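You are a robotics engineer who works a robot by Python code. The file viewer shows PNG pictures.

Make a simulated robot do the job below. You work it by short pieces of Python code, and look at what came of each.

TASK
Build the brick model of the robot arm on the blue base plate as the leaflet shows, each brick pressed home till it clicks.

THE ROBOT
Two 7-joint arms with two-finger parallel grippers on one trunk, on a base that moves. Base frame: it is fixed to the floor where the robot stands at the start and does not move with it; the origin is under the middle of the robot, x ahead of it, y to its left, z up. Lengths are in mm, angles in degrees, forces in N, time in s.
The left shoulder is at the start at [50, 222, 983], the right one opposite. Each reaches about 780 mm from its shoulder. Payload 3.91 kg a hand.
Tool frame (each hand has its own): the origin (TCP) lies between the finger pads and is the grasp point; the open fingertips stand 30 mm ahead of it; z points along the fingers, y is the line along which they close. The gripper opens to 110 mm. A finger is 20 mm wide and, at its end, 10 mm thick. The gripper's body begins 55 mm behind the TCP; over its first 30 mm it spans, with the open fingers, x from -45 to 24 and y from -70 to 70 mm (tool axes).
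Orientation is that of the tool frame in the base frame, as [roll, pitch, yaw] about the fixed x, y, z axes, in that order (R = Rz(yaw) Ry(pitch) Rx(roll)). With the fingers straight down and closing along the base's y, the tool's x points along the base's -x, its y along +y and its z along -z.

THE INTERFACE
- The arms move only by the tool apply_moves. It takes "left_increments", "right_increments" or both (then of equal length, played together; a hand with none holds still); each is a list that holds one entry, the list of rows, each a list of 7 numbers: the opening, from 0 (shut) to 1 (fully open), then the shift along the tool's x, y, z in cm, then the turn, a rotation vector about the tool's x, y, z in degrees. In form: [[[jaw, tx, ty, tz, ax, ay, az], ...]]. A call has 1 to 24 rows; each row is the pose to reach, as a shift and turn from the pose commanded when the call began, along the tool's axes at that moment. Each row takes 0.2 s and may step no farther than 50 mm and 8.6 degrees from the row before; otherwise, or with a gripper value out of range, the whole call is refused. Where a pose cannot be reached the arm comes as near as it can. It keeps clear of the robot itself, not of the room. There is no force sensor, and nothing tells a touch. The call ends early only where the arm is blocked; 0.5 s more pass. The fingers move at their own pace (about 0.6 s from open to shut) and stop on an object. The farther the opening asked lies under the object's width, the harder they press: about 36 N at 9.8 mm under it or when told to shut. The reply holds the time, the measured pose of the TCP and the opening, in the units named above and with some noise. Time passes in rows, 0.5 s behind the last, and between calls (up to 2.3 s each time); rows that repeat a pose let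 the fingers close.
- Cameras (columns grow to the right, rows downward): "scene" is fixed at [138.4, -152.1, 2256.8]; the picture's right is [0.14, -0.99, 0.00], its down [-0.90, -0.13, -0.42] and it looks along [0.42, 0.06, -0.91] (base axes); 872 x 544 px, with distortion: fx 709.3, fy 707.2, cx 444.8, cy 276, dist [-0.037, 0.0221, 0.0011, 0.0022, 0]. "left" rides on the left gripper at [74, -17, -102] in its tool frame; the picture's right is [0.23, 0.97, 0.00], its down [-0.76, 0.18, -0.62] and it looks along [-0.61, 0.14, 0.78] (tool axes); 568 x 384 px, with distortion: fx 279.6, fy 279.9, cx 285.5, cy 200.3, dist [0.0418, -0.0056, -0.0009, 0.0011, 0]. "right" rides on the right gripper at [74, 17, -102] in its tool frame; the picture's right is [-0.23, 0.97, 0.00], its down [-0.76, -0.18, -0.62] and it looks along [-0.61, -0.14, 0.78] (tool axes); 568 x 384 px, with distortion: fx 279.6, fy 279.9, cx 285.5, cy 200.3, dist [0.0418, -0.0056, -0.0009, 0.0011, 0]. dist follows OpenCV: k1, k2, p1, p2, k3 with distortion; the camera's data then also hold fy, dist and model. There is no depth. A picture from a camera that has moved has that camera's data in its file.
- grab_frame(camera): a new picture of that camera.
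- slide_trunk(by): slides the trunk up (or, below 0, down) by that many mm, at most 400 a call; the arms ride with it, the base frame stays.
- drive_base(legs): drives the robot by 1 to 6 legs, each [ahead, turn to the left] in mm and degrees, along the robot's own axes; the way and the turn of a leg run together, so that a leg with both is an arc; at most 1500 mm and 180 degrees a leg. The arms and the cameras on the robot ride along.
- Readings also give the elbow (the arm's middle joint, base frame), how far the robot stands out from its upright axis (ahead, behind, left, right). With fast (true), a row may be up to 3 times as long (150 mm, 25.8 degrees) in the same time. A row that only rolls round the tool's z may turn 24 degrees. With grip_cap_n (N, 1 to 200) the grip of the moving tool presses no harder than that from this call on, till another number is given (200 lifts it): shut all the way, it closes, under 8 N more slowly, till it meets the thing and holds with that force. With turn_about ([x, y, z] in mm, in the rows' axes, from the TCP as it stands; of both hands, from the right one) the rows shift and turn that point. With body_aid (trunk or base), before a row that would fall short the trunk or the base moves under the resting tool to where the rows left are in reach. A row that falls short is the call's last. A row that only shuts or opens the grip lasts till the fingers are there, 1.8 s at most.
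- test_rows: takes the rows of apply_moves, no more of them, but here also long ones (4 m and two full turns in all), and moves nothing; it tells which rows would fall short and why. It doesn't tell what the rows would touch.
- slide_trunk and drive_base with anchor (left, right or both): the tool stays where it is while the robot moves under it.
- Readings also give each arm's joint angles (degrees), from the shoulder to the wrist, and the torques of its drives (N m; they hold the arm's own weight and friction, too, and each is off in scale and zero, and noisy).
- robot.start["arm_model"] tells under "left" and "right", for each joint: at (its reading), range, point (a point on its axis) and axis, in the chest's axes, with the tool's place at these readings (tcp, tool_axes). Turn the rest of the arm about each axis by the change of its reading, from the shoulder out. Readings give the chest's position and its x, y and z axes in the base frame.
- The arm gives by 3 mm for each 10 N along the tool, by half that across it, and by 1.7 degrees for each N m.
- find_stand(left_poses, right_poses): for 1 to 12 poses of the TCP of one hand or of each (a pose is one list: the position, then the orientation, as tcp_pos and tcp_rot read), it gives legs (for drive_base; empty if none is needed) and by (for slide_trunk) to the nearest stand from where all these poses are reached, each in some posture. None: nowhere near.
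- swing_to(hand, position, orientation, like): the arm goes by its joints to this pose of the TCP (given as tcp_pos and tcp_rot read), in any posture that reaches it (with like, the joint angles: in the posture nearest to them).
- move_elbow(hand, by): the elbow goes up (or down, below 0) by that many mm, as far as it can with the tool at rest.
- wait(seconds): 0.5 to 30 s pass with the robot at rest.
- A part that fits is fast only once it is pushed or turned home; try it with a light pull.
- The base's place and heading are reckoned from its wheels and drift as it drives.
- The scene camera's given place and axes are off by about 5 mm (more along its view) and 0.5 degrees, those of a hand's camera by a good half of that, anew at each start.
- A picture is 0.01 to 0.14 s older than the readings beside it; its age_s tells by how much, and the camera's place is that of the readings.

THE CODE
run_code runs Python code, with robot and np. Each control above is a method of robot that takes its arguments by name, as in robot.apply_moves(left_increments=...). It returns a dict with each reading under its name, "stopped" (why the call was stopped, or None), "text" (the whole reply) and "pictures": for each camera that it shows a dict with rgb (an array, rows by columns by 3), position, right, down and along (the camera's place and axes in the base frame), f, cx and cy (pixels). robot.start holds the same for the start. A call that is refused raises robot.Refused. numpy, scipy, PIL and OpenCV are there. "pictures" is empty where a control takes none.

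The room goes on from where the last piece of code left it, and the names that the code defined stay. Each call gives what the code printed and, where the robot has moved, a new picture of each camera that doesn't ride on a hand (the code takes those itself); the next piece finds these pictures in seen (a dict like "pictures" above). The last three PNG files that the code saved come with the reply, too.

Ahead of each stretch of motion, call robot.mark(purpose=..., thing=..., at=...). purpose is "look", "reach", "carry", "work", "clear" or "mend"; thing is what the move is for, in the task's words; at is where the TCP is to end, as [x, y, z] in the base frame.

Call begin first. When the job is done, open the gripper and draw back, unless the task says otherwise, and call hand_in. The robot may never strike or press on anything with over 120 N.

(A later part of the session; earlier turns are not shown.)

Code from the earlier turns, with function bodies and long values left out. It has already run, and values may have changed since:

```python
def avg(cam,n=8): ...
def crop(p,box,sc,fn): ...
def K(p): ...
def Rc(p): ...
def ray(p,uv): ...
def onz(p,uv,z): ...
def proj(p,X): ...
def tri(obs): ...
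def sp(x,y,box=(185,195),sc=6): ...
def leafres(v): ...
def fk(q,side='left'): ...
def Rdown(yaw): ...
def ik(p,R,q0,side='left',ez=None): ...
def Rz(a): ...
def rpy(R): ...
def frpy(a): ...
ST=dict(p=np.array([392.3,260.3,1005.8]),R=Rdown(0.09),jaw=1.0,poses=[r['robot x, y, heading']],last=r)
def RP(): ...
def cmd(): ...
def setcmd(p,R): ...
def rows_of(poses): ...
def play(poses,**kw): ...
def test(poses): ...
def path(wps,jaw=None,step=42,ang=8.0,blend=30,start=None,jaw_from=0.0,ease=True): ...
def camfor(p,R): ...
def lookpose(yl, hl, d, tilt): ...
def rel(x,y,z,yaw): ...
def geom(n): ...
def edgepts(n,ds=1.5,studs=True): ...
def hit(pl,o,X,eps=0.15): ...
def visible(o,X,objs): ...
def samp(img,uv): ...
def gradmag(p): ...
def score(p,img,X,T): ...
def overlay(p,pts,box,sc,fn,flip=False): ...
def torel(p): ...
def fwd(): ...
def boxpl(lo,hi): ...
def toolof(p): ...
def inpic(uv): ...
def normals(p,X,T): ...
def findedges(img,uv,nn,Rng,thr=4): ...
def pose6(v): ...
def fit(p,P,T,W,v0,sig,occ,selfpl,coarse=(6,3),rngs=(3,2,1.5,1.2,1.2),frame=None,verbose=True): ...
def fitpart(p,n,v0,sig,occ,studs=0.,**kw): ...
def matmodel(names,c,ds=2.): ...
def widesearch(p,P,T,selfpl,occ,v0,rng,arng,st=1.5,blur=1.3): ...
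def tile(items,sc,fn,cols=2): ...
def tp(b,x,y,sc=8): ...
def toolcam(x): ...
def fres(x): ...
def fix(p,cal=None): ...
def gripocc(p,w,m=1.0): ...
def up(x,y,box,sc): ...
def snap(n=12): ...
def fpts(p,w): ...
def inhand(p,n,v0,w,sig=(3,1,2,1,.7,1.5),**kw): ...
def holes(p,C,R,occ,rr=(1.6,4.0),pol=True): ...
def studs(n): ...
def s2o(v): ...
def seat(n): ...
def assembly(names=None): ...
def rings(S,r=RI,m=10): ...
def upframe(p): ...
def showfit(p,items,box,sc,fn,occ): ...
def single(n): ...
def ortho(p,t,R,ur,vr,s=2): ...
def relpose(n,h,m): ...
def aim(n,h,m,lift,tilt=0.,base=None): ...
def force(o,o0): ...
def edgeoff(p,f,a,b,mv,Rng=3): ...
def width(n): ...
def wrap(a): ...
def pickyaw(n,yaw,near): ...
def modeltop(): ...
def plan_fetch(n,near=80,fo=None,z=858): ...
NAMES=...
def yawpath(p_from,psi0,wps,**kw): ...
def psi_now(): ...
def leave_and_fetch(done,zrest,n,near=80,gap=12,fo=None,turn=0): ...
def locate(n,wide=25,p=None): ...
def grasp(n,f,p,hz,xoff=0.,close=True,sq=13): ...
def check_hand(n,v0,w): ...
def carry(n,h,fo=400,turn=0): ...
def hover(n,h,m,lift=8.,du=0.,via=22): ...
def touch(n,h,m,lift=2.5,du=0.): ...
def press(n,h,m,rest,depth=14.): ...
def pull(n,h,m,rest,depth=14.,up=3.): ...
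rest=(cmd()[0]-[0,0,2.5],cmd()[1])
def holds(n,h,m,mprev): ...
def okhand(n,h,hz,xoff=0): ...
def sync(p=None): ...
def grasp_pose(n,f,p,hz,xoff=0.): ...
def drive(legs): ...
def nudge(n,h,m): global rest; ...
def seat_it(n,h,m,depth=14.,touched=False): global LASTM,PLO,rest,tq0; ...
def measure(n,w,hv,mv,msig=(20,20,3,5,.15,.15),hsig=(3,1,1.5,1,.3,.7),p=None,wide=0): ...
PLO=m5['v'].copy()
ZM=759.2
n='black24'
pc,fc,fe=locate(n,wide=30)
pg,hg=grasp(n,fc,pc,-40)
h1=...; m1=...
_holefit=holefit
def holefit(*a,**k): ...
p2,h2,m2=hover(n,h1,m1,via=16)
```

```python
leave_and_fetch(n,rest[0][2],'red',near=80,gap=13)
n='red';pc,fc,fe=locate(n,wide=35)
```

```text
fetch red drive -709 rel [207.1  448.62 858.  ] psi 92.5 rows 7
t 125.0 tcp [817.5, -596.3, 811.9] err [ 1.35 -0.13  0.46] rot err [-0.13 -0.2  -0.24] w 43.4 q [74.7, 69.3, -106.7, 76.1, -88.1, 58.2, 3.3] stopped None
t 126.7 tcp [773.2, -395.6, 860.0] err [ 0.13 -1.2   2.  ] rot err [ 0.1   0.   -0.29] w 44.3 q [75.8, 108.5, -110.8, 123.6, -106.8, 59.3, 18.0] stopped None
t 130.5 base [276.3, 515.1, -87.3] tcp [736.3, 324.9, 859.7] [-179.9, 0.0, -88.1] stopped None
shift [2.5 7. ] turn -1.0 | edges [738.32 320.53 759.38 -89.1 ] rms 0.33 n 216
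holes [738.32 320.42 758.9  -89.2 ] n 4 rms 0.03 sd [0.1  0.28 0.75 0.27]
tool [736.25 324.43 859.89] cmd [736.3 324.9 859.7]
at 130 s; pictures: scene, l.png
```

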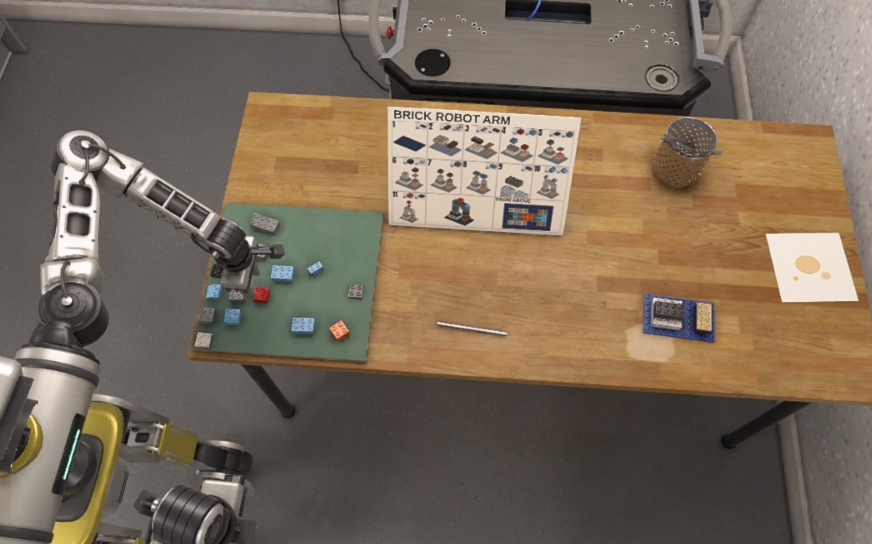

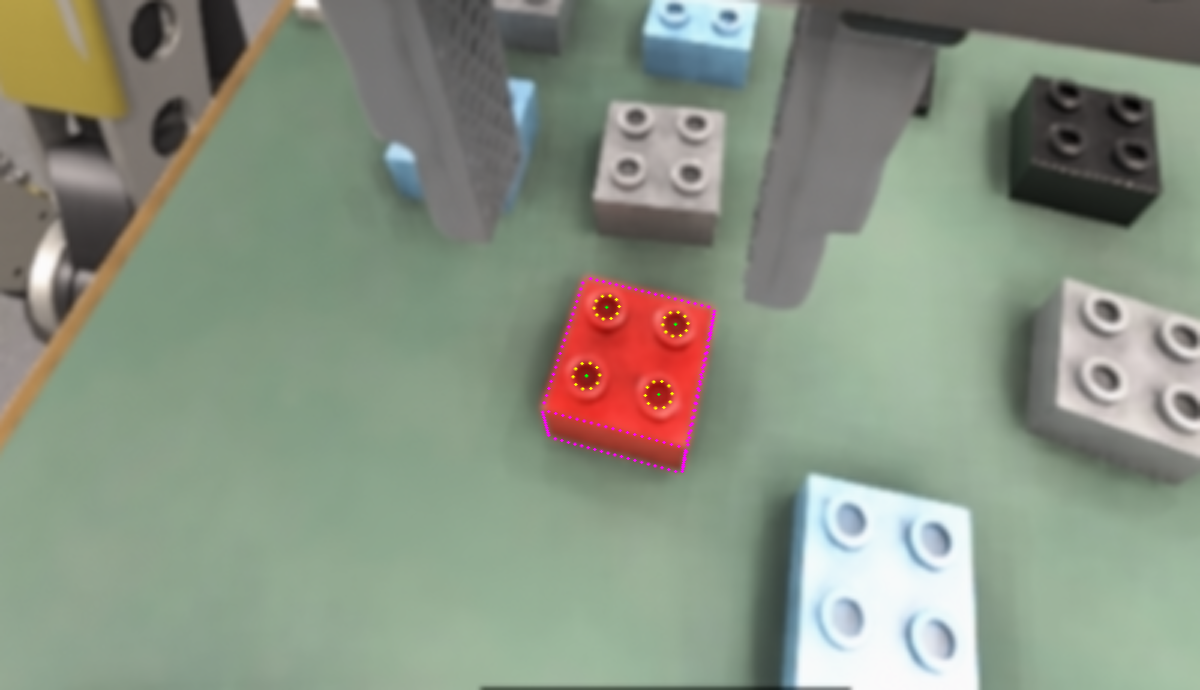

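```python
def check_hand(n,v0,w):
    p=snap();occ=gripocc(p,w,.3)
    fe=fitpart(p,n,v0,[3,2,.8,3,.2,.3],occ,frame=upframe(p),coarse=(3,1))
    h=holefit(p,studs(n),np.r_[fe['v'][:4],0,0],[3,2,.8,1,.2,.3],occ,frame=upframe(p),vinit=fe['v'])
    print('in hand: edges',fe['v'],'holes',h['v'],'n',h['n'],'rms %.2f'%h['rms'],'part z %.1f'%h['t'][2])
    showfit(p,[(*single(n),h)],(150,0,450,230),3,'h.png',occ)
    return p,h
measure.__defaults__=((20,20,3,5,.15,.15),(3,1,.5,.5,.15,.3),None,0)
pg,hg=grasp(n,fc,pc,-40)
if okhand(n,hg,-40):
    carry(n,hg)
    p1,h1,m1=measure(n,width(n),hg['v'],PLO,wide=28)
```

```text
t 132.4 tcp [739.6, 320.0, 798.6] err [ 1.22 -0.89 -0.11] rot err [ 0.2  -0.1  -0.37] w 30.4 q [71.2, 98.8, -118.3, 115.2, -111.3, 47.4, 21.9] stopped None
in hand: edges [ -0.93  -0.17 -39.44  -0.1   -0.04  -0.  ] holes [ -0.63  -0.26 -39.46   0.2    0.02   0.12] n 4 rms 0.07 part z 760.0
carry red drive 817 rel [400.   482.79 853.66] rows 7
t 134.8 tcp [777.8, 137.4, 853.8] err [-0.87 -0.62  0.14] rot err [-0.   -0.2  -0.03] w 30.4 q [78.6, 75.5, -104.3, 84.4, -90.7, 64.5, 5.9] stopped None
t 139.2 base [320.2, -298.7, -87.1] tcp [823.2, -673.3, 854.4] [-179.8, 0.0, -90.7] stopped None
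hand [ -0.74  -0.17 -39.69  -0.26   0.03   0.01] n 4 rms 0.11 | plate [ 818.37 -627.53  746.98  -90.85    0.07   -0.  ] n 13 rms 0.11 
  rel [-3.87  4.84 34.61] [0.19 0.05 0.07]
at 139 s; pictures: scene, h.png, l.png
```

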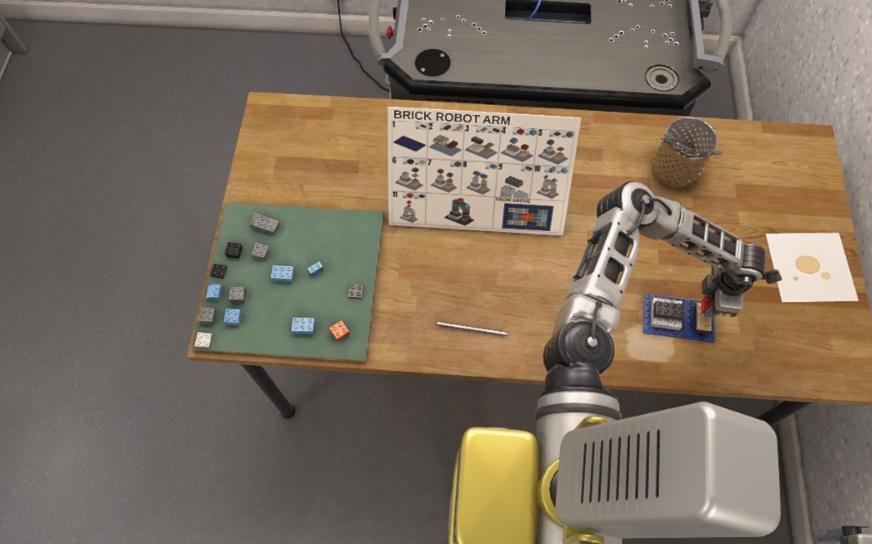

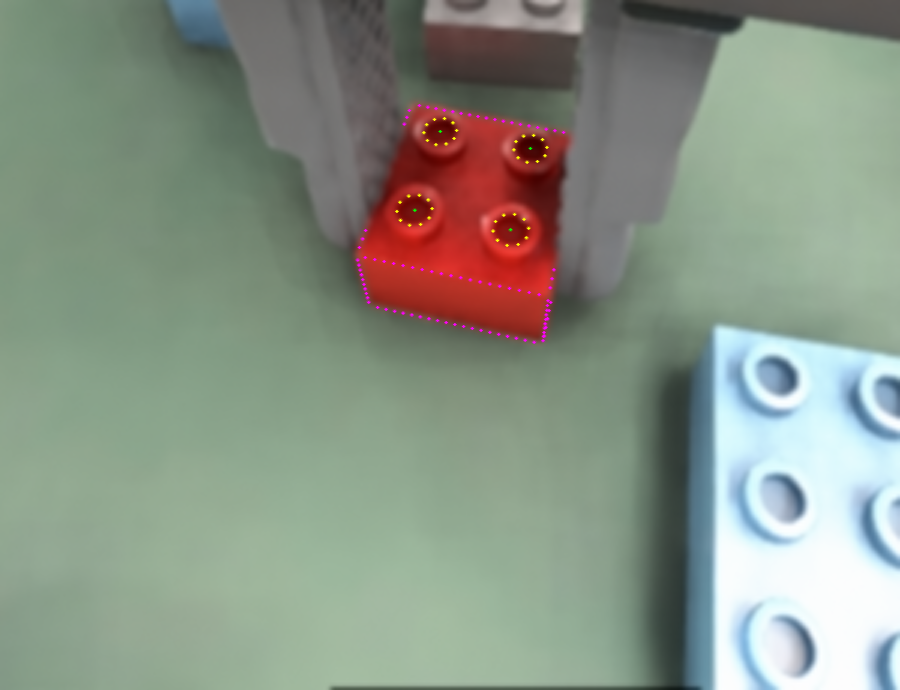

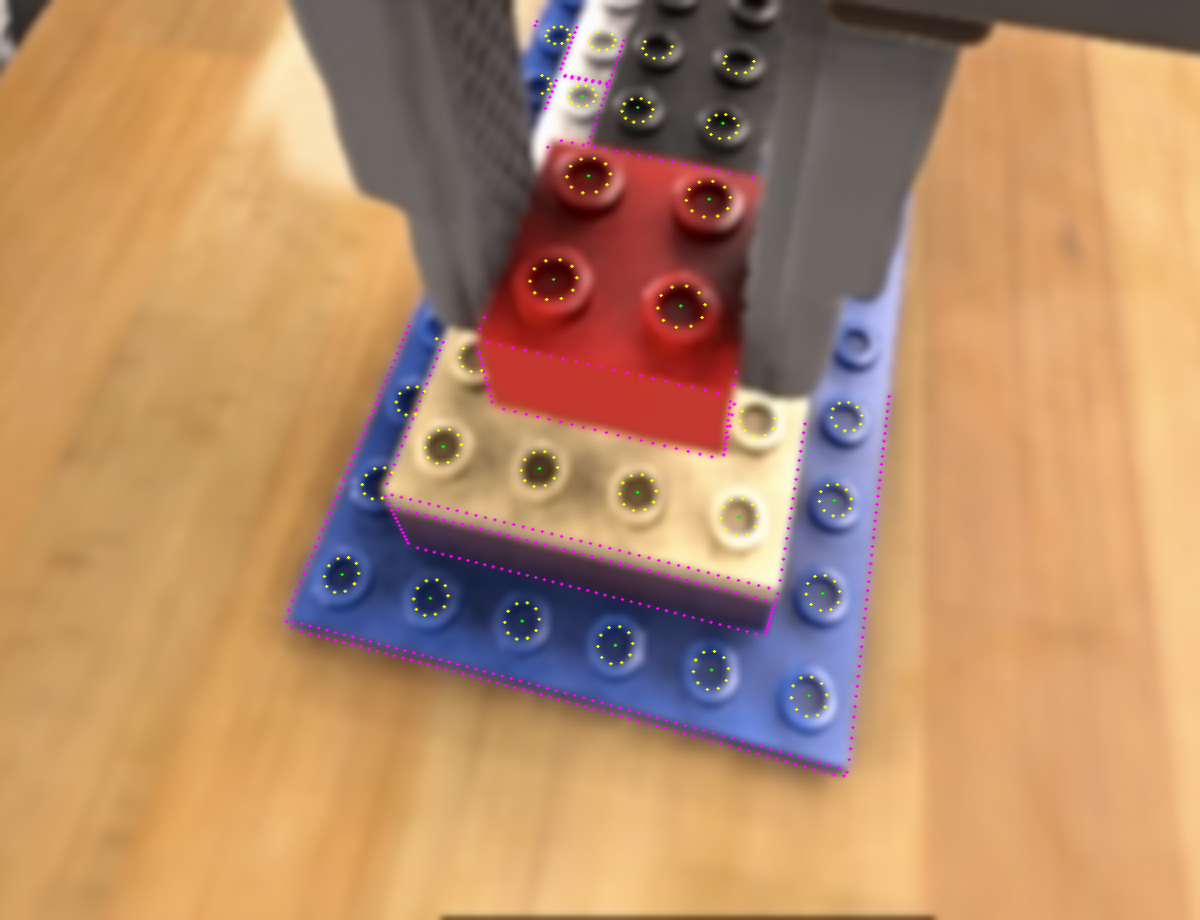

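```python
p2,h2,m2=hover(n,h1,m1,via=16)
ok=seat_it(n,h2,m2,depth=13)
```

```text
t 140.8 tcp [819.7, -679.8, 827.1] err [ 1.4  -2.7  -0.69] rot err [ 0.1  -0.2   0.09] w 30.4 q [75.2, 72.1, -104.9, 81.1, -90.4, 60.7, 6.1] stopped None
hand [ -0.77  -0.18 -39.8   -0.36   0.05  -0.05] n 4 rms 0.08 | plate [ 820.04 -627.69  747.47  -90.82   -0.      0.05] n 8 rms 0.10 
  rel [ 2.61 -0.25  8.35] [ 0.24 -0.07 -0.07]
t 142.2 tcp [819.0, -674.7, 823.3] err [ 0.29 -0.03  1.36] rot err [-0.04 -0.32  0.01] w 30.4 q [74.4, 72.4, -105.1, 81.3, -90.5, 59.7, 6.1] stopped None
hand [ -0.77  -0.18 -39.82  -0.37   0.06  -0.07] n 4 rms 0.07 | plate [ 820.06 -627.86  746.03  -90.87   -0.08    0.07] n 9 rms 0.11 
  rel [-1.62  0.56  3.53] [ 0.2  -0.19 -0.03]
t 142.8 tcp [817.5, -677.3, 821.1] err [-0.65 -0.97 -0.84] rot err [ 0.06 -0.32 -0.01] w 30.4 q [74.4, 72.0, -105.0, 80.9, -90.5, 59.9, 6.1] stopped None
hand [ -0.79  -0.18 -39.87  -0.34   0.08  -0.1 ] n 4 rms 0.08 | plate [ 818.67 -628.51  746.57  -90.55   -0.01   -0.03] n 8 rms 0.12 
  rel [-0.53 -0.04  2.67] [ 0.4   0.09 -0.24]
t 143.7 tcp [818.4, -676.6, 817.8] err [-0.6  -3.96 11.36] rot err [-0.44 -0.31  0.09] w 30.4 q [73.3, 71.6, -104.8, 80.1, -90.3, 58.7, 5.6] stopped None
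hand [ -0.76  -0.17 -39.83  -0.33   0.1   -0.12] n 4 rms 0.09 | plate [ 819.84 -628.12  747.29  -90.77    0.01   -0.  ] n 7 rms 0.09 
  rel [-0.43  0.03 -0.46] [ 0.29 -0.4  -0.18]
  force [ -3.58  -1.14 -22.5 ] wrist [ 0.21 -0.14]
t 144.7 tcp [819.0, -676.1, 820.9] err [ 0.85  0.23 -1.54] rot err [-0.04 -0.32 -0.01] w 30.4 q [73.9, 72.1, -104.5, 81.0, -90.7, 59.8, 6.2] stopped None
hand [ -0.74  -0.17 -39.79  -0.38   0.11  -0.11] n 4 rms 0.08 | plate [ 818.78 -629.48  749.91  -90.81    0.16   -0.05] n 7 rms 0.10 
  rel [-0.4   0.03 -0.43] [ 0.16 -0.09 -0.17]
pull: gap -0.43, model lifted 2.7 HOLDS
at 145 s; pictures: scene, pressed.png, l.png
```

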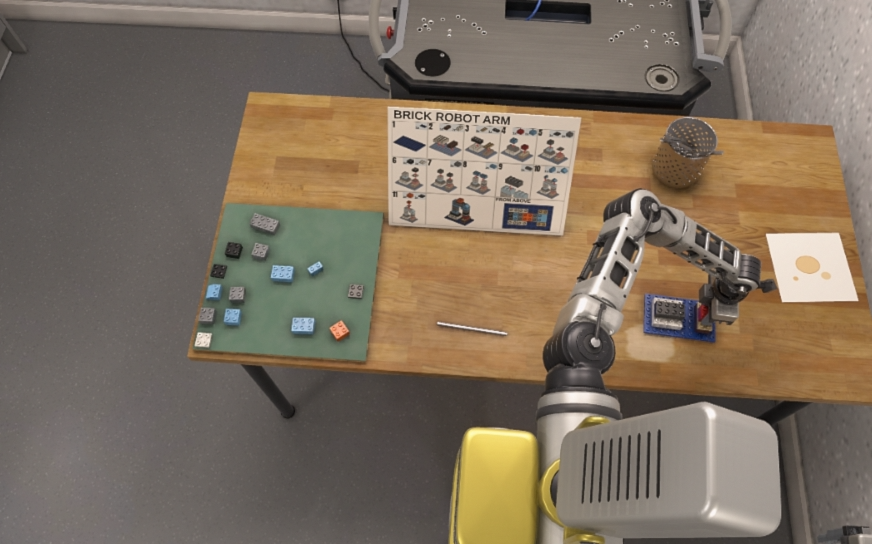

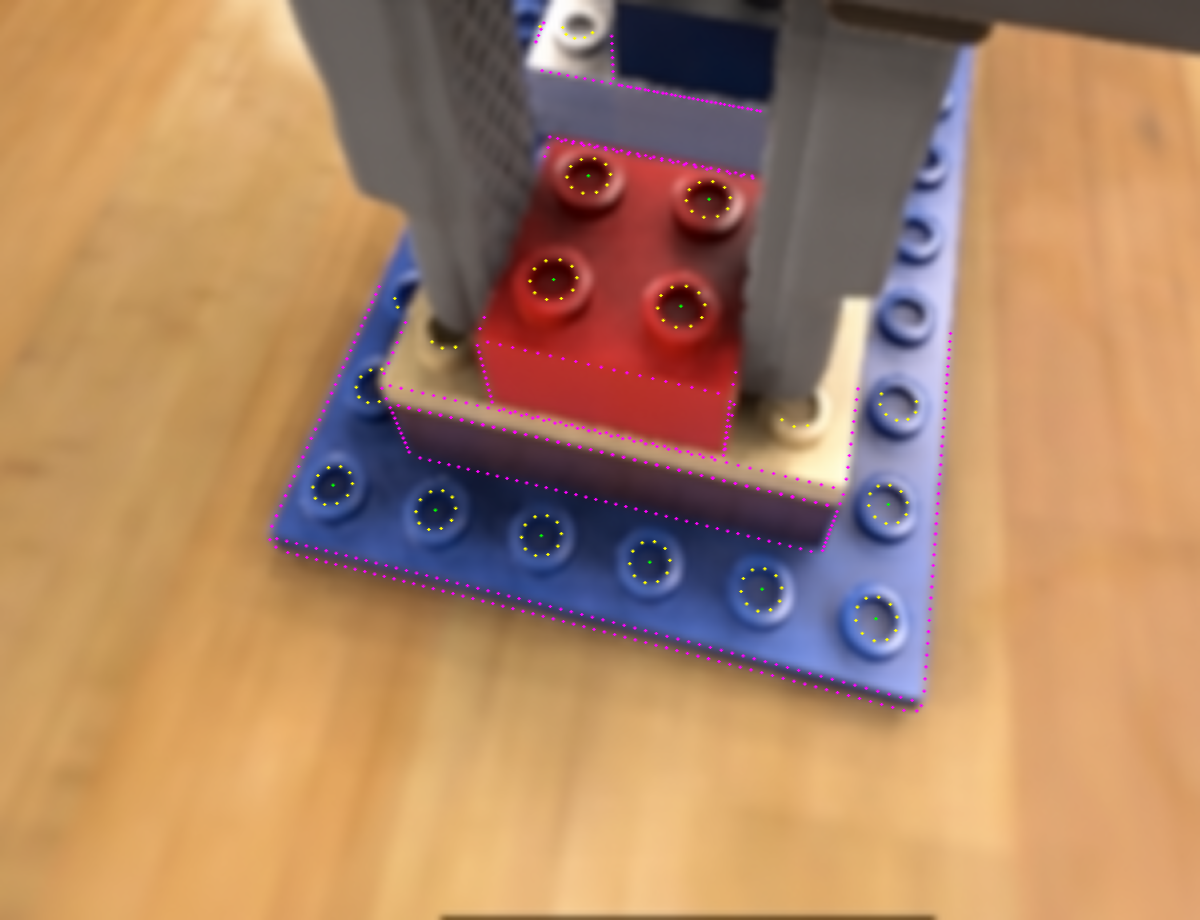

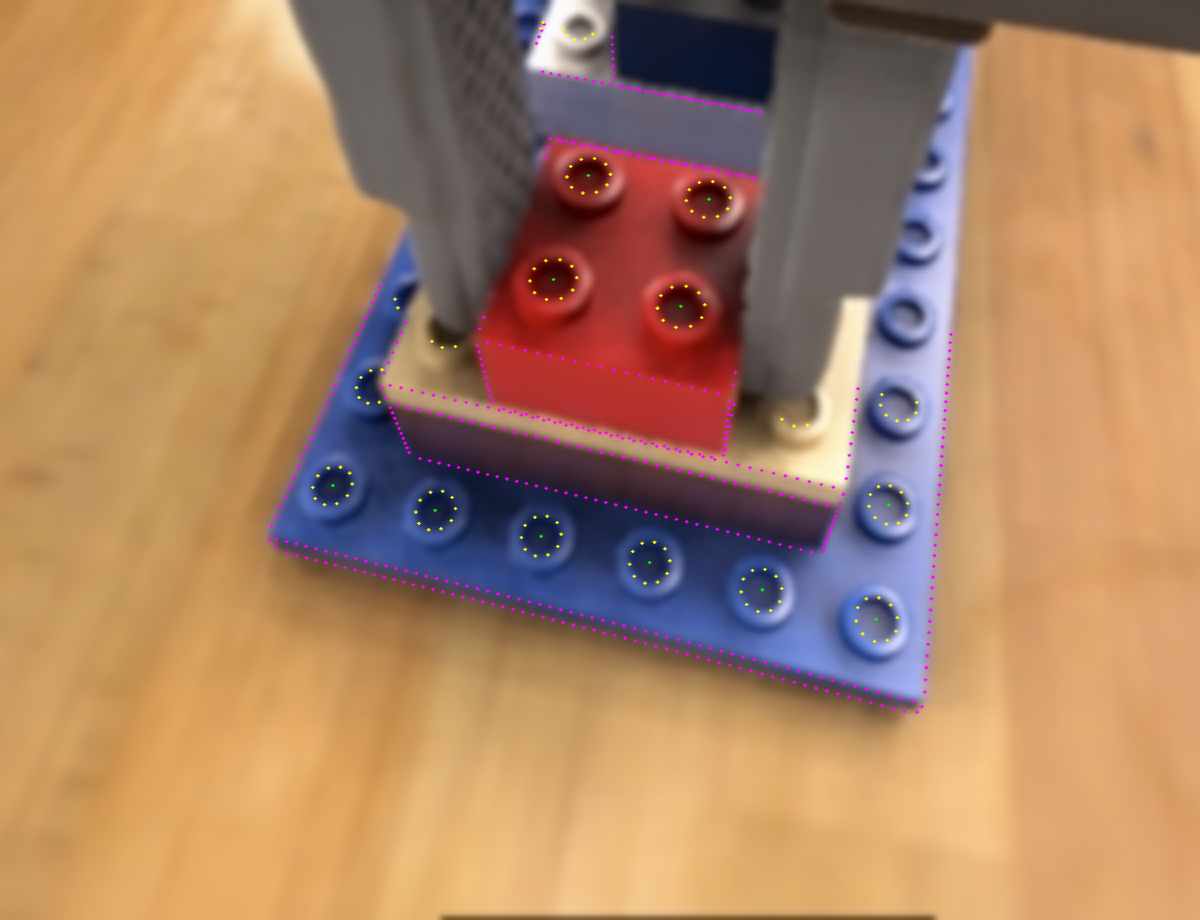

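```python
def gripocc(p,w,m=1.0):
    t,R=p['tool'];o=[]
    for s in(1,-1):
        for (z0,z1,th,hw) in((2,30,10.5,10.3),(-60,3,14.5,11)):
            ys=sorted([s*(w/2-m),s*(w/2+th+m)])
            o.append((boxpl([-hw-m,ys[0],z0],[hw+m,ys[1],z1+m]),t,R))
    o.append((boxpl([-50,-75,-90],[25,75,-54]),t,R))
    return o
def hover(n,h,m,lift=8.,du=0.,via=16):
    pa,Ra=aim(n,h,m,lift);pa=pa+Rz(m['v'][3])[:,0]*du
    robot.mark(purpose='carry',thing=NAMES[n],at=(pa-[0,0,lift]).round().tolist())
    wps=[(pa+[0,0,via],Ra)] if cmd()[0][2]>pa[2]+via+4 else []
    play(path(wps+[(pa+[0,0,1],Ra)],step=18,blend=6)+[(pa,Ra,ST['jaw'])])
    return measure(n,width(n),h['v'],m['v'])
_measure=measure
def measure(n,w,hv,mv,**k):
    v=HG['v'].copy();v[0]=hv[0]
    return _measure(n,w,v,mv,**k)
def fetch_and_carry(n,fc,pc,hz,xoff=0.):
    global HG,pg,p1,h1,m1
    pg,HG=grasp(n,fc,pc,hz,xoff)
    if okhand(n,HG,hz,xoff):
        carry(n,HG);p1,h1,m1=measure(n,width(n),HG['v'],PLO,wide=28)
leave_and_fetch(n,rest[0][2],'blue22',near=80,gap=12)
n='blue22';pc,fc,fe=locate(n,wide=35)
```

```text
fetch blue22 drive -900 rel [246.79 389.79 858.  ] psi 93.7 rows 7
t 145.4 tcp [818.2, -676.6, 817.6] err [ 0.07 -0.26 -1.84] rot err [-0.14 -0.32 -0.01] w 43.5 q [73.5, 71.8, -104.6, 80.6, -90.6, 59.3, 6.0] stopped None
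t 147.2 tcp [724.5, -525.0, 856.5] err [ 2.46  0.7  -1.5 ] rot err [ 0.12 -0.29 -0.08] w 43.5 q [69.8, 96.5, -105.5, 126.9, -111.5, 61.0, 36.3] stopped None
t 152.0 base [267.7, 584.4, -86.5] tcp [677.8, 360.7, 854.0] [-179.8, 0.3, -86.0] stopped None
shift [ 4. -5.] turn 0.0 | edges [681.16 368.31 759.52 -85.41] rms 0.32 n 215
holes [681.13 367.93 759.88 -85.32] n 4 rms 0.06 sd [0.1  0.31 0.71 0.27]
tool [678.02 361.73 854.98] cmd [677.8 360.7 854. ]
at 152 s; pictures: scene, l.png
```

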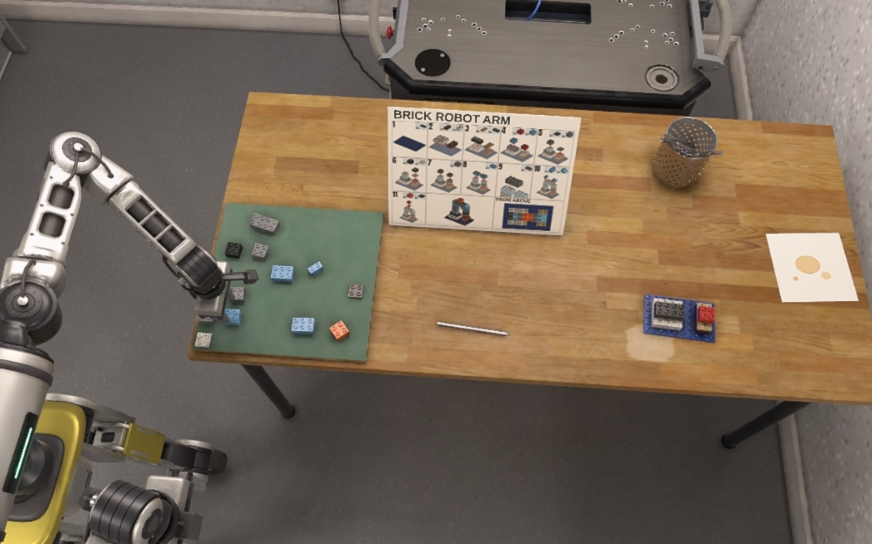

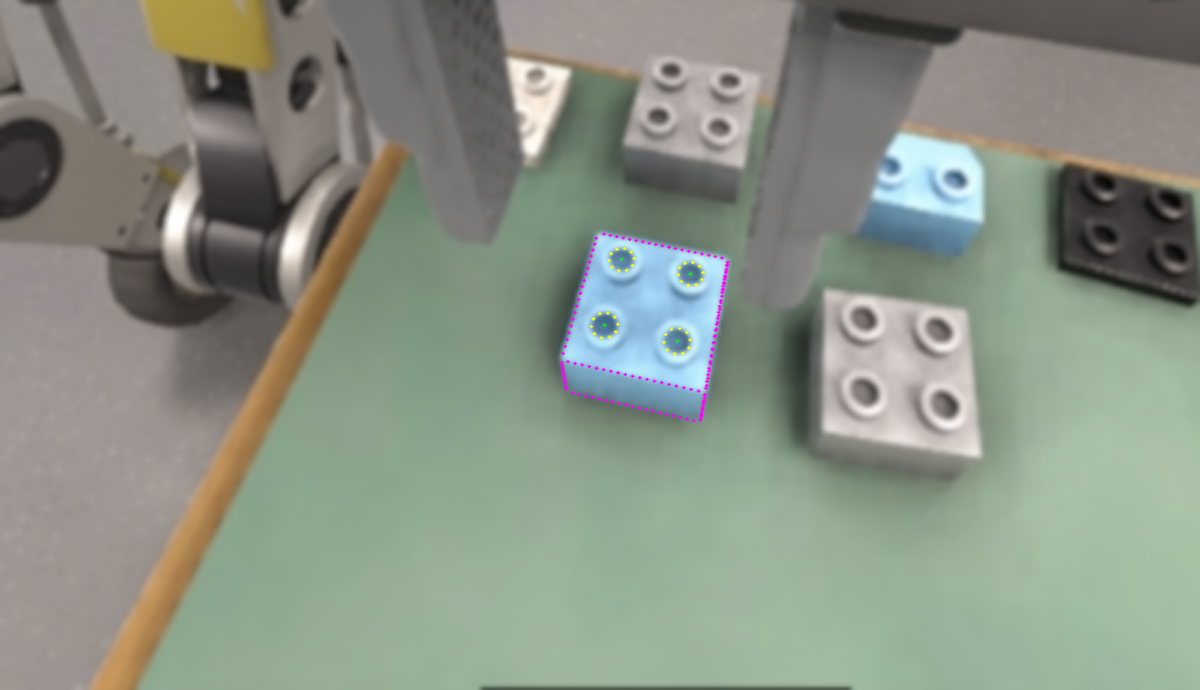

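```python
fetch_and_carry(n,fc,pc,-37)
```

```text
t 154.5 tcp [681.9, 367.7, 798.2] err [0.99 0.8  2.3 ] rot err [ 0.22 -0.28 -0.29] w 30.3 q [63.8, 90.1, -110.3, 119.6, -117.5, 51.2, 40.5] stopped None
in hand: edges [  0.69  -0.06 -37.54   0.31  -0.03   0.21] holes [  0.6   -0.12 -38.2    0.04  -0.    -0.02] n 4 rms 0.04 part z 760.3
carry blue22 drive 813 rel [400.   478.39 865.  ] rows 7
t 156.5 tcp [769.0, 214.0, 866.7] err [-0.62 -0.5   1.7 ] rot err [ 0.2  -0.2  -0.49] w 30.3 q [73.7, 76.1, -96.2, 86.8, -93.0, 68.2, 6.7] stopped None
t 161.0 base [324.6, -215.4, -86.3] tcp [822.0, -585.4, 866.3] [-179.8, 0.4, -91.0] stopped None
hand [  0.64  -0.1  -38.13  -0.43  -0.     0.01] n 4 rms 0.07 | plate [ 823.46 -629.7   747.48  -90.48    0.01   -0.35] n 23 rms 0.23 
  rel [-11.66  -1.56  37.43] [ 0.11  0.83 -0.83]
at 161 s; pictures: scene, h.png, l.png
```

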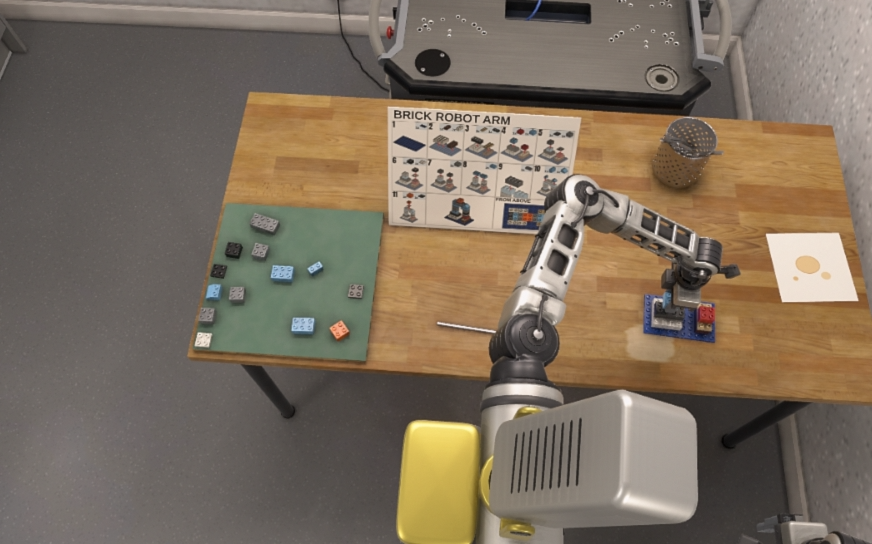

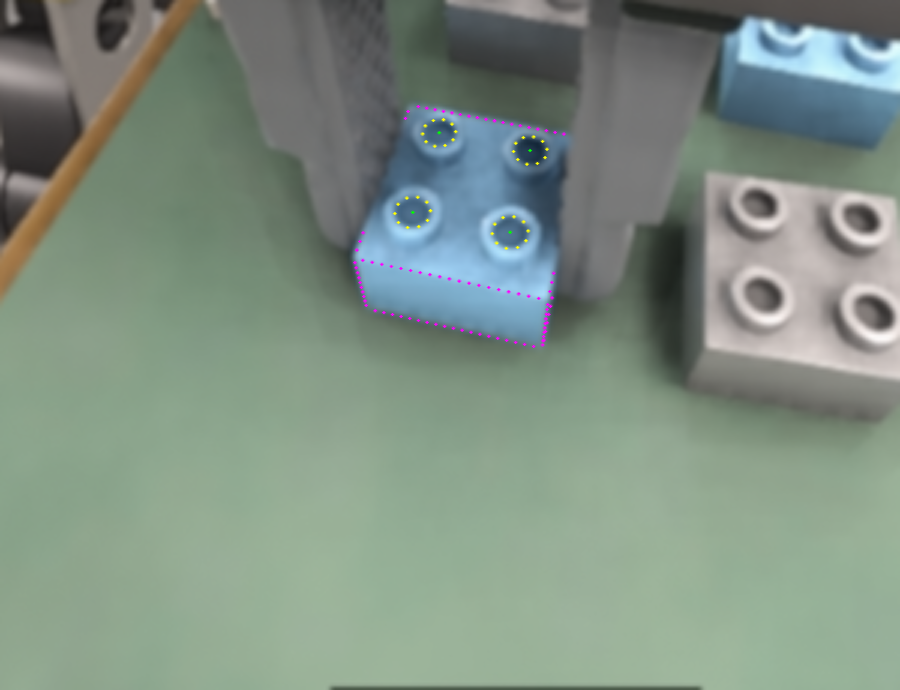

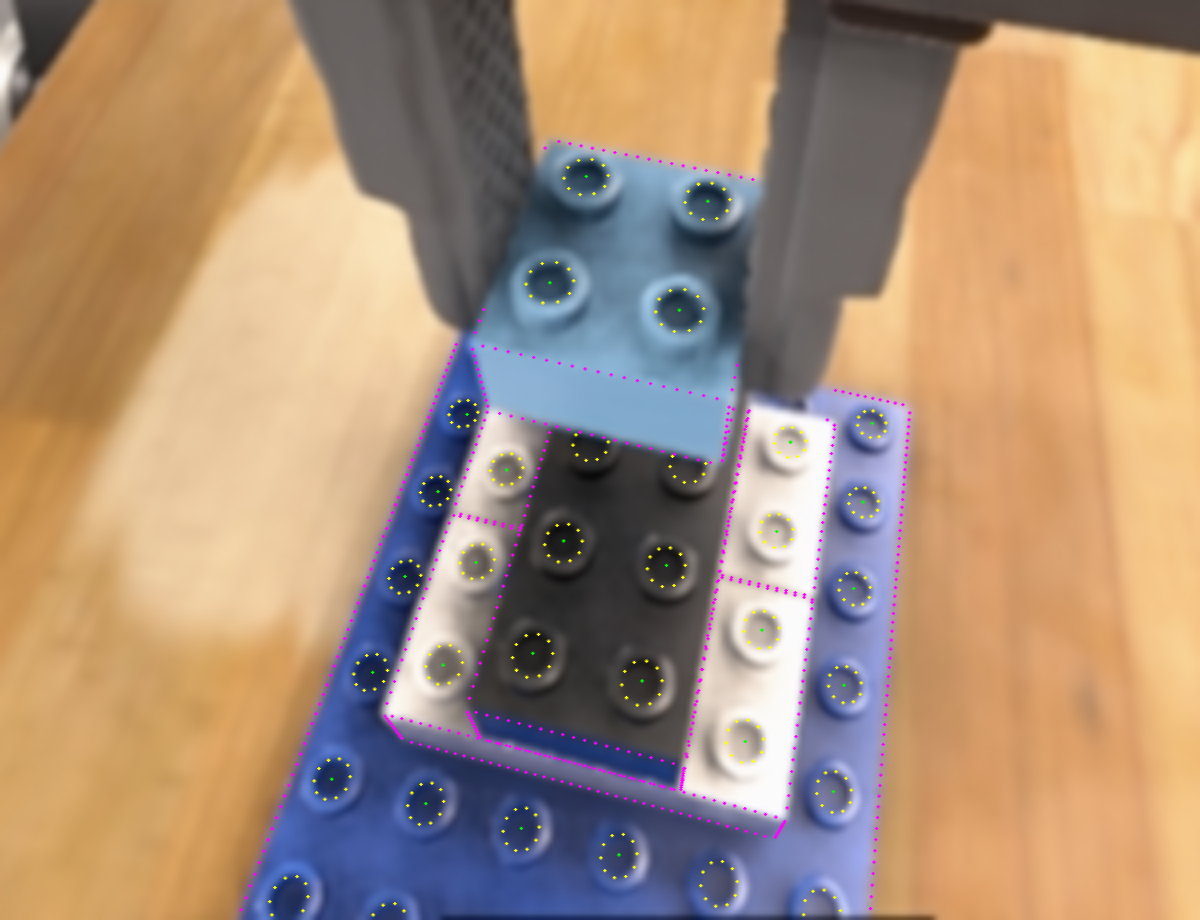

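```python
def resid(p,m):
    P,T,S,oc,own=assembly();o=np.array(own)[m['ok']];out={}
    for k in dict.fromkeys(o):
        i=np.where(o==k)[0];X=m['S'][i]@m['R'].T+m['t'];d=[]
        for x,uv in zip(X,m['uv'][i]): d.append(m['R'].T@(onz(p,uv,x[2])-x))
        print('  ',k,len(i),np.median(d,0)[:2],np.std(d,0)[:2])
resid(p1,m1)
print(p1['tool'][0],rpy(p1['tool'][1]))
P,T,S,oc,own=assembly();occ=gripocc(p1,31.6)+[(geom(n)[1],h1['t'],h1['R'])]
mm=holefit(p1,S,m1['v'],(20,20,3,5,2,2),occ,oc);print(mm['v'],mm['rms'],mm['sd']);resid(p1,mm)
```

```text
plate 13 [ 0.   -0.02] [0.08 0.27]
   whiteA 3 [0.13 0.04] [0.08 0.01]
   whiteB 4 [ 0.09 -0.03] [0.07 0.1 ]
   black24 4 [-0.26 -0.06] [0.02 0.02]
[ 822.27 -585.21  867.58] [-179.87    0.48  -90.87]
[ 823.49 -629.81  747.6   -90.5     0.11   -0.69] 0.21181448017255308 [0.05 0.06 0.17 0.05 0.09 0.09]
   plate 13 [-0.1  -0.03] [0.11 0.25]
   whiteA 3 [0.14 0.04] [0.09 0.03]
   whiteB 4 [ 0.16 -0.02] [0.07 0.1 ]
   black24 4 [-0.08 -0.01] [0.02 0.02]
at 161 s; pictures: none, as the robot has not moved
```

```python
KC=np.array([-.24,.06])
p2,h2,m2=hover(n,h1,m1)
ok=seat_it(n,h2,m2,depth=13)
```

```text
t 162.3 tcp [823.8, -596.5, 838.1] err [0.34 0.58 1.23] rot err [ 0.5  -0.1  -0.12] w 30.3 q [70.5, 71.8, -96.8, 81.1, -92.4, 64.4, 6.4] stopped None
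hand [  0.61  -0.11 -38.17  -0.44  -0.    -0.01] n 4 rms 0.07 | plate [ 823.54 -630.05  746.5   -90.59    0.02   -0.22] n 19 rms 0.16 
  rel [-0.77 -0.65  7.89] [0.16 0.6  0.12]
t 163.1 tcp [825.0, -597.2, 834.1] err [0.84 0.61 2.62] rot err [ 0.2  -0.39 -0.39] w 30.3 q [70.0, 71.5, -96.8, 80.4, -92.4, 63.5, 5.7] stopped None
hand [  0.61  -0.1  -38.17  -0.42   0.    -0.03] n 4 rms 0.06 | plate [ 823.34 -630.4   747.93  -90.55    0.     -0.22] n 19 rms 0.14 
  rel [0.64 0.7  4.85] [ 0.13  0.18 -0.19]
t 163.6 tcp [824.6, -596.7, 834.5] err [1.13 0.51 3.02] rot err [ 0.3  -0.29 -0.59] w 30.3 q [69.9, 71.6, -96.8, 80.7, -92.5, 63.5, 6.0] stopped None
hand [  0.61  -0.11 -38.18  -0.49  -0.    -0.01] n 4 rms 0.07 | plate [ 823.03 -630.22  747.85  -90.35    0.07   -0.16] n 19 rms 0.14 
  rel [-0.24  0.12  3.99] [ 0.17  0.23 -0.38]
t 164.5 tcp [823.8, -597.4, 829.5] err [-0.25 -3.35 13.52] rot err [-0.2  -0.29 -0.59] w 30.3 q [69.0, 71.3, -96.7, 79.8, -92.3, 62.3, 5.5] stopped None
hand [  0.6   -0.12 -38.19  -0.42  -0.01   0.01] n 4 rms 0.09 | plate [ 824.17 -630.96  746.5   -90.37   -0.06   -0.26] n 21 rms 0.16 
  rel [-0.07  0.1   0.55] [ 0.25 -0.24 -0.35]
  force [  1.26   1.96 -22.85] wrist [-0.22  0.04]
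t 165.5 tcp [825.4, -596.8, 832.2] err [1.93 0.41 0.22] rot err [ 0.6  -0.19 -0.59] w 30.3 q [69.5, 71.5, -96.4, 80.5, -92.5, 63.7, 5.9] stopped None
hand [  0.6   -0.11 -38.2   -0.46  -0.    -0.03] n 4 rms 0.07 | plate [ 821.78 -629.88  748.88  -90.34   -0.07    0.07] n 21 rms 0.14 
  rel [0.04 0.11 0.67] [ 0.23  0.17 -0.39]
pull: gap 0.67, model lifted 2.6 HOLDS
at 165 s; pictures: scene, pressed.png, l.png
```

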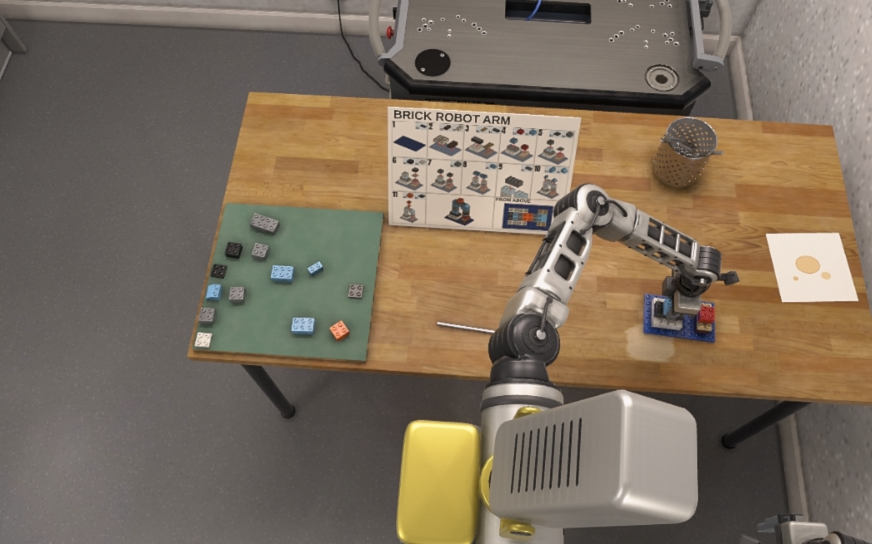

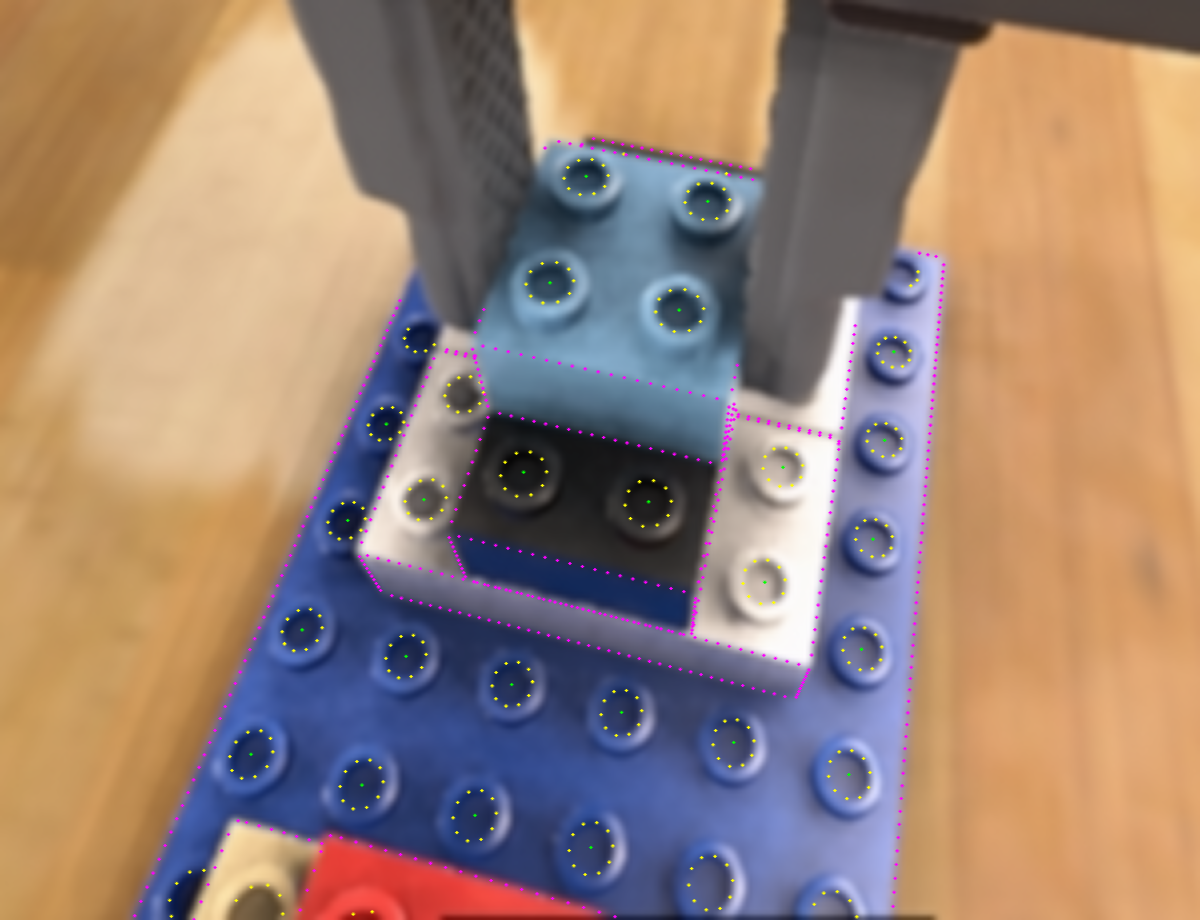

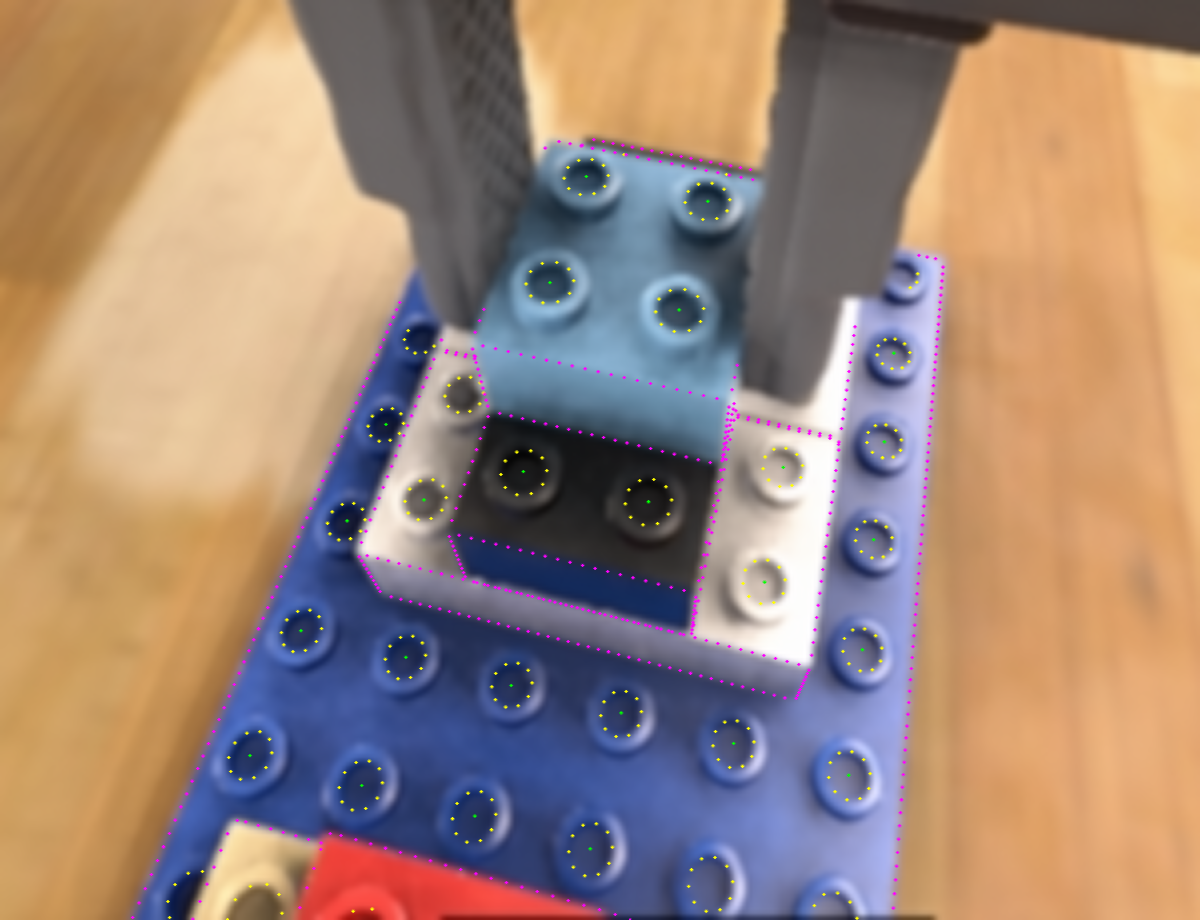

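```python
leave_and_fetch(n,rest[0][2],'dgreyP',near=80,gap=14)
n='dgreyP';pc,fc,fe=locate(n,wide=35)
```

```text
fetch dgreyP drive -473 rel [186.21 474.74 858.  ] psi 91.6 rows 8
t 166.2 tcp [824.2, -597.2, 830.8] err [0.73 0.02 1.82] rot err [ 0.5  -0.19 -0.59] w 43.4 q [69.2, 71.3, -96.4, 80.0, -92.5, 63.3, 5.7] stopped None
t 168.2 tcp [811.7, -369.6, 861.8] err [1.33 1.23 3.8 ] rot err [ 0.2   0.1  -0.35] w 45.5 q [65.7, 112.7, -105.6, 121.6, -103.4, 53.2, 9.5] stopped None
t 171.1 base [292.6, 241.9, -86.1] tcp [781.6, 89.5, 861.3] [180.0, 0.4, -88.9] stopped None
shift [7.  5.5] turn 0.0 | edges [787.08 106.97 758.7  -88.24] rms 0.25 n 177
holes [787.09 106.57 759.02 -87.99] n 4 rms 0.04 sd [0.11 0.47 1.   0.4 ]
tool [783.05  87.92 861.75] cmd [781.6  89.5 861.3]
at 171 s; pictures: scene, l.png
```

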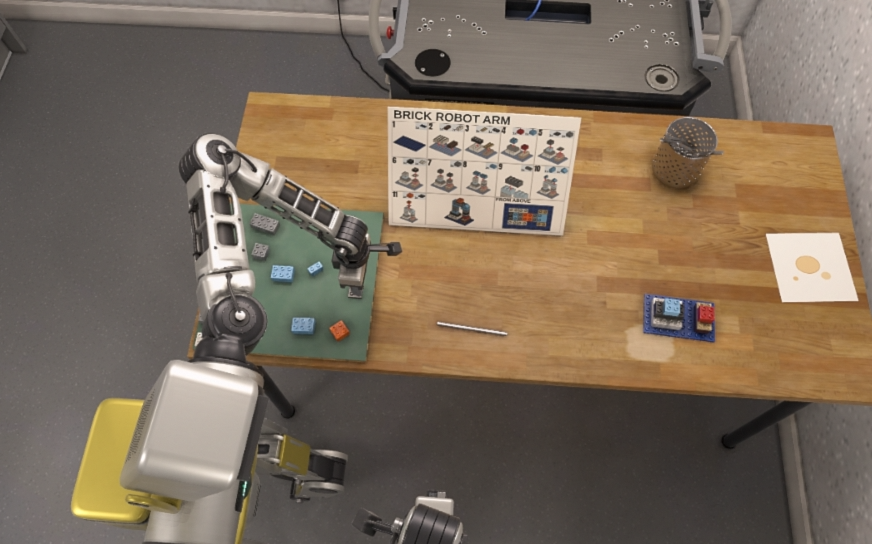

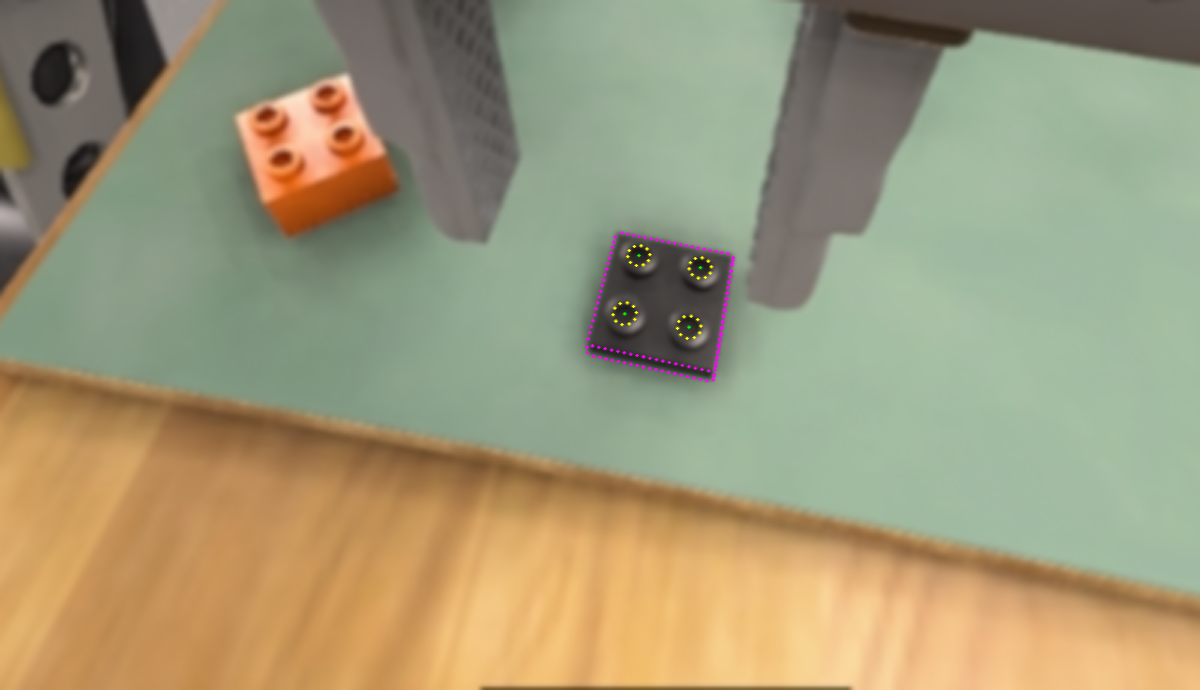

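```python
pg,hg=grasp(n,fc,pc,-35.3,close=False)
print(pg['tool'][0][2]-ZM,ST['last']['left_tcp_pos'][2]-ZM)
```

```text
t 172.4 tcp [785.1, 109.6, 795.4] err [-0.54  1.45  1.53] rot err [ 0.4   0.02 -0.41] w 45.5 q [61.8, 104.7, -116.3, 114.1, -110.1, 39.2, 15.6] stopped None
in hand: edges [  1.08   0.76 -37.11  -0.53  -0.    -0.07] holes [  1.35   0.7  -37.22  -0.52   0.01   0.02] n 4 rms 0.07 part z 757.4
35.44457763796106 36.19999999999993
at 172 s; pictures: scene, h.png
```

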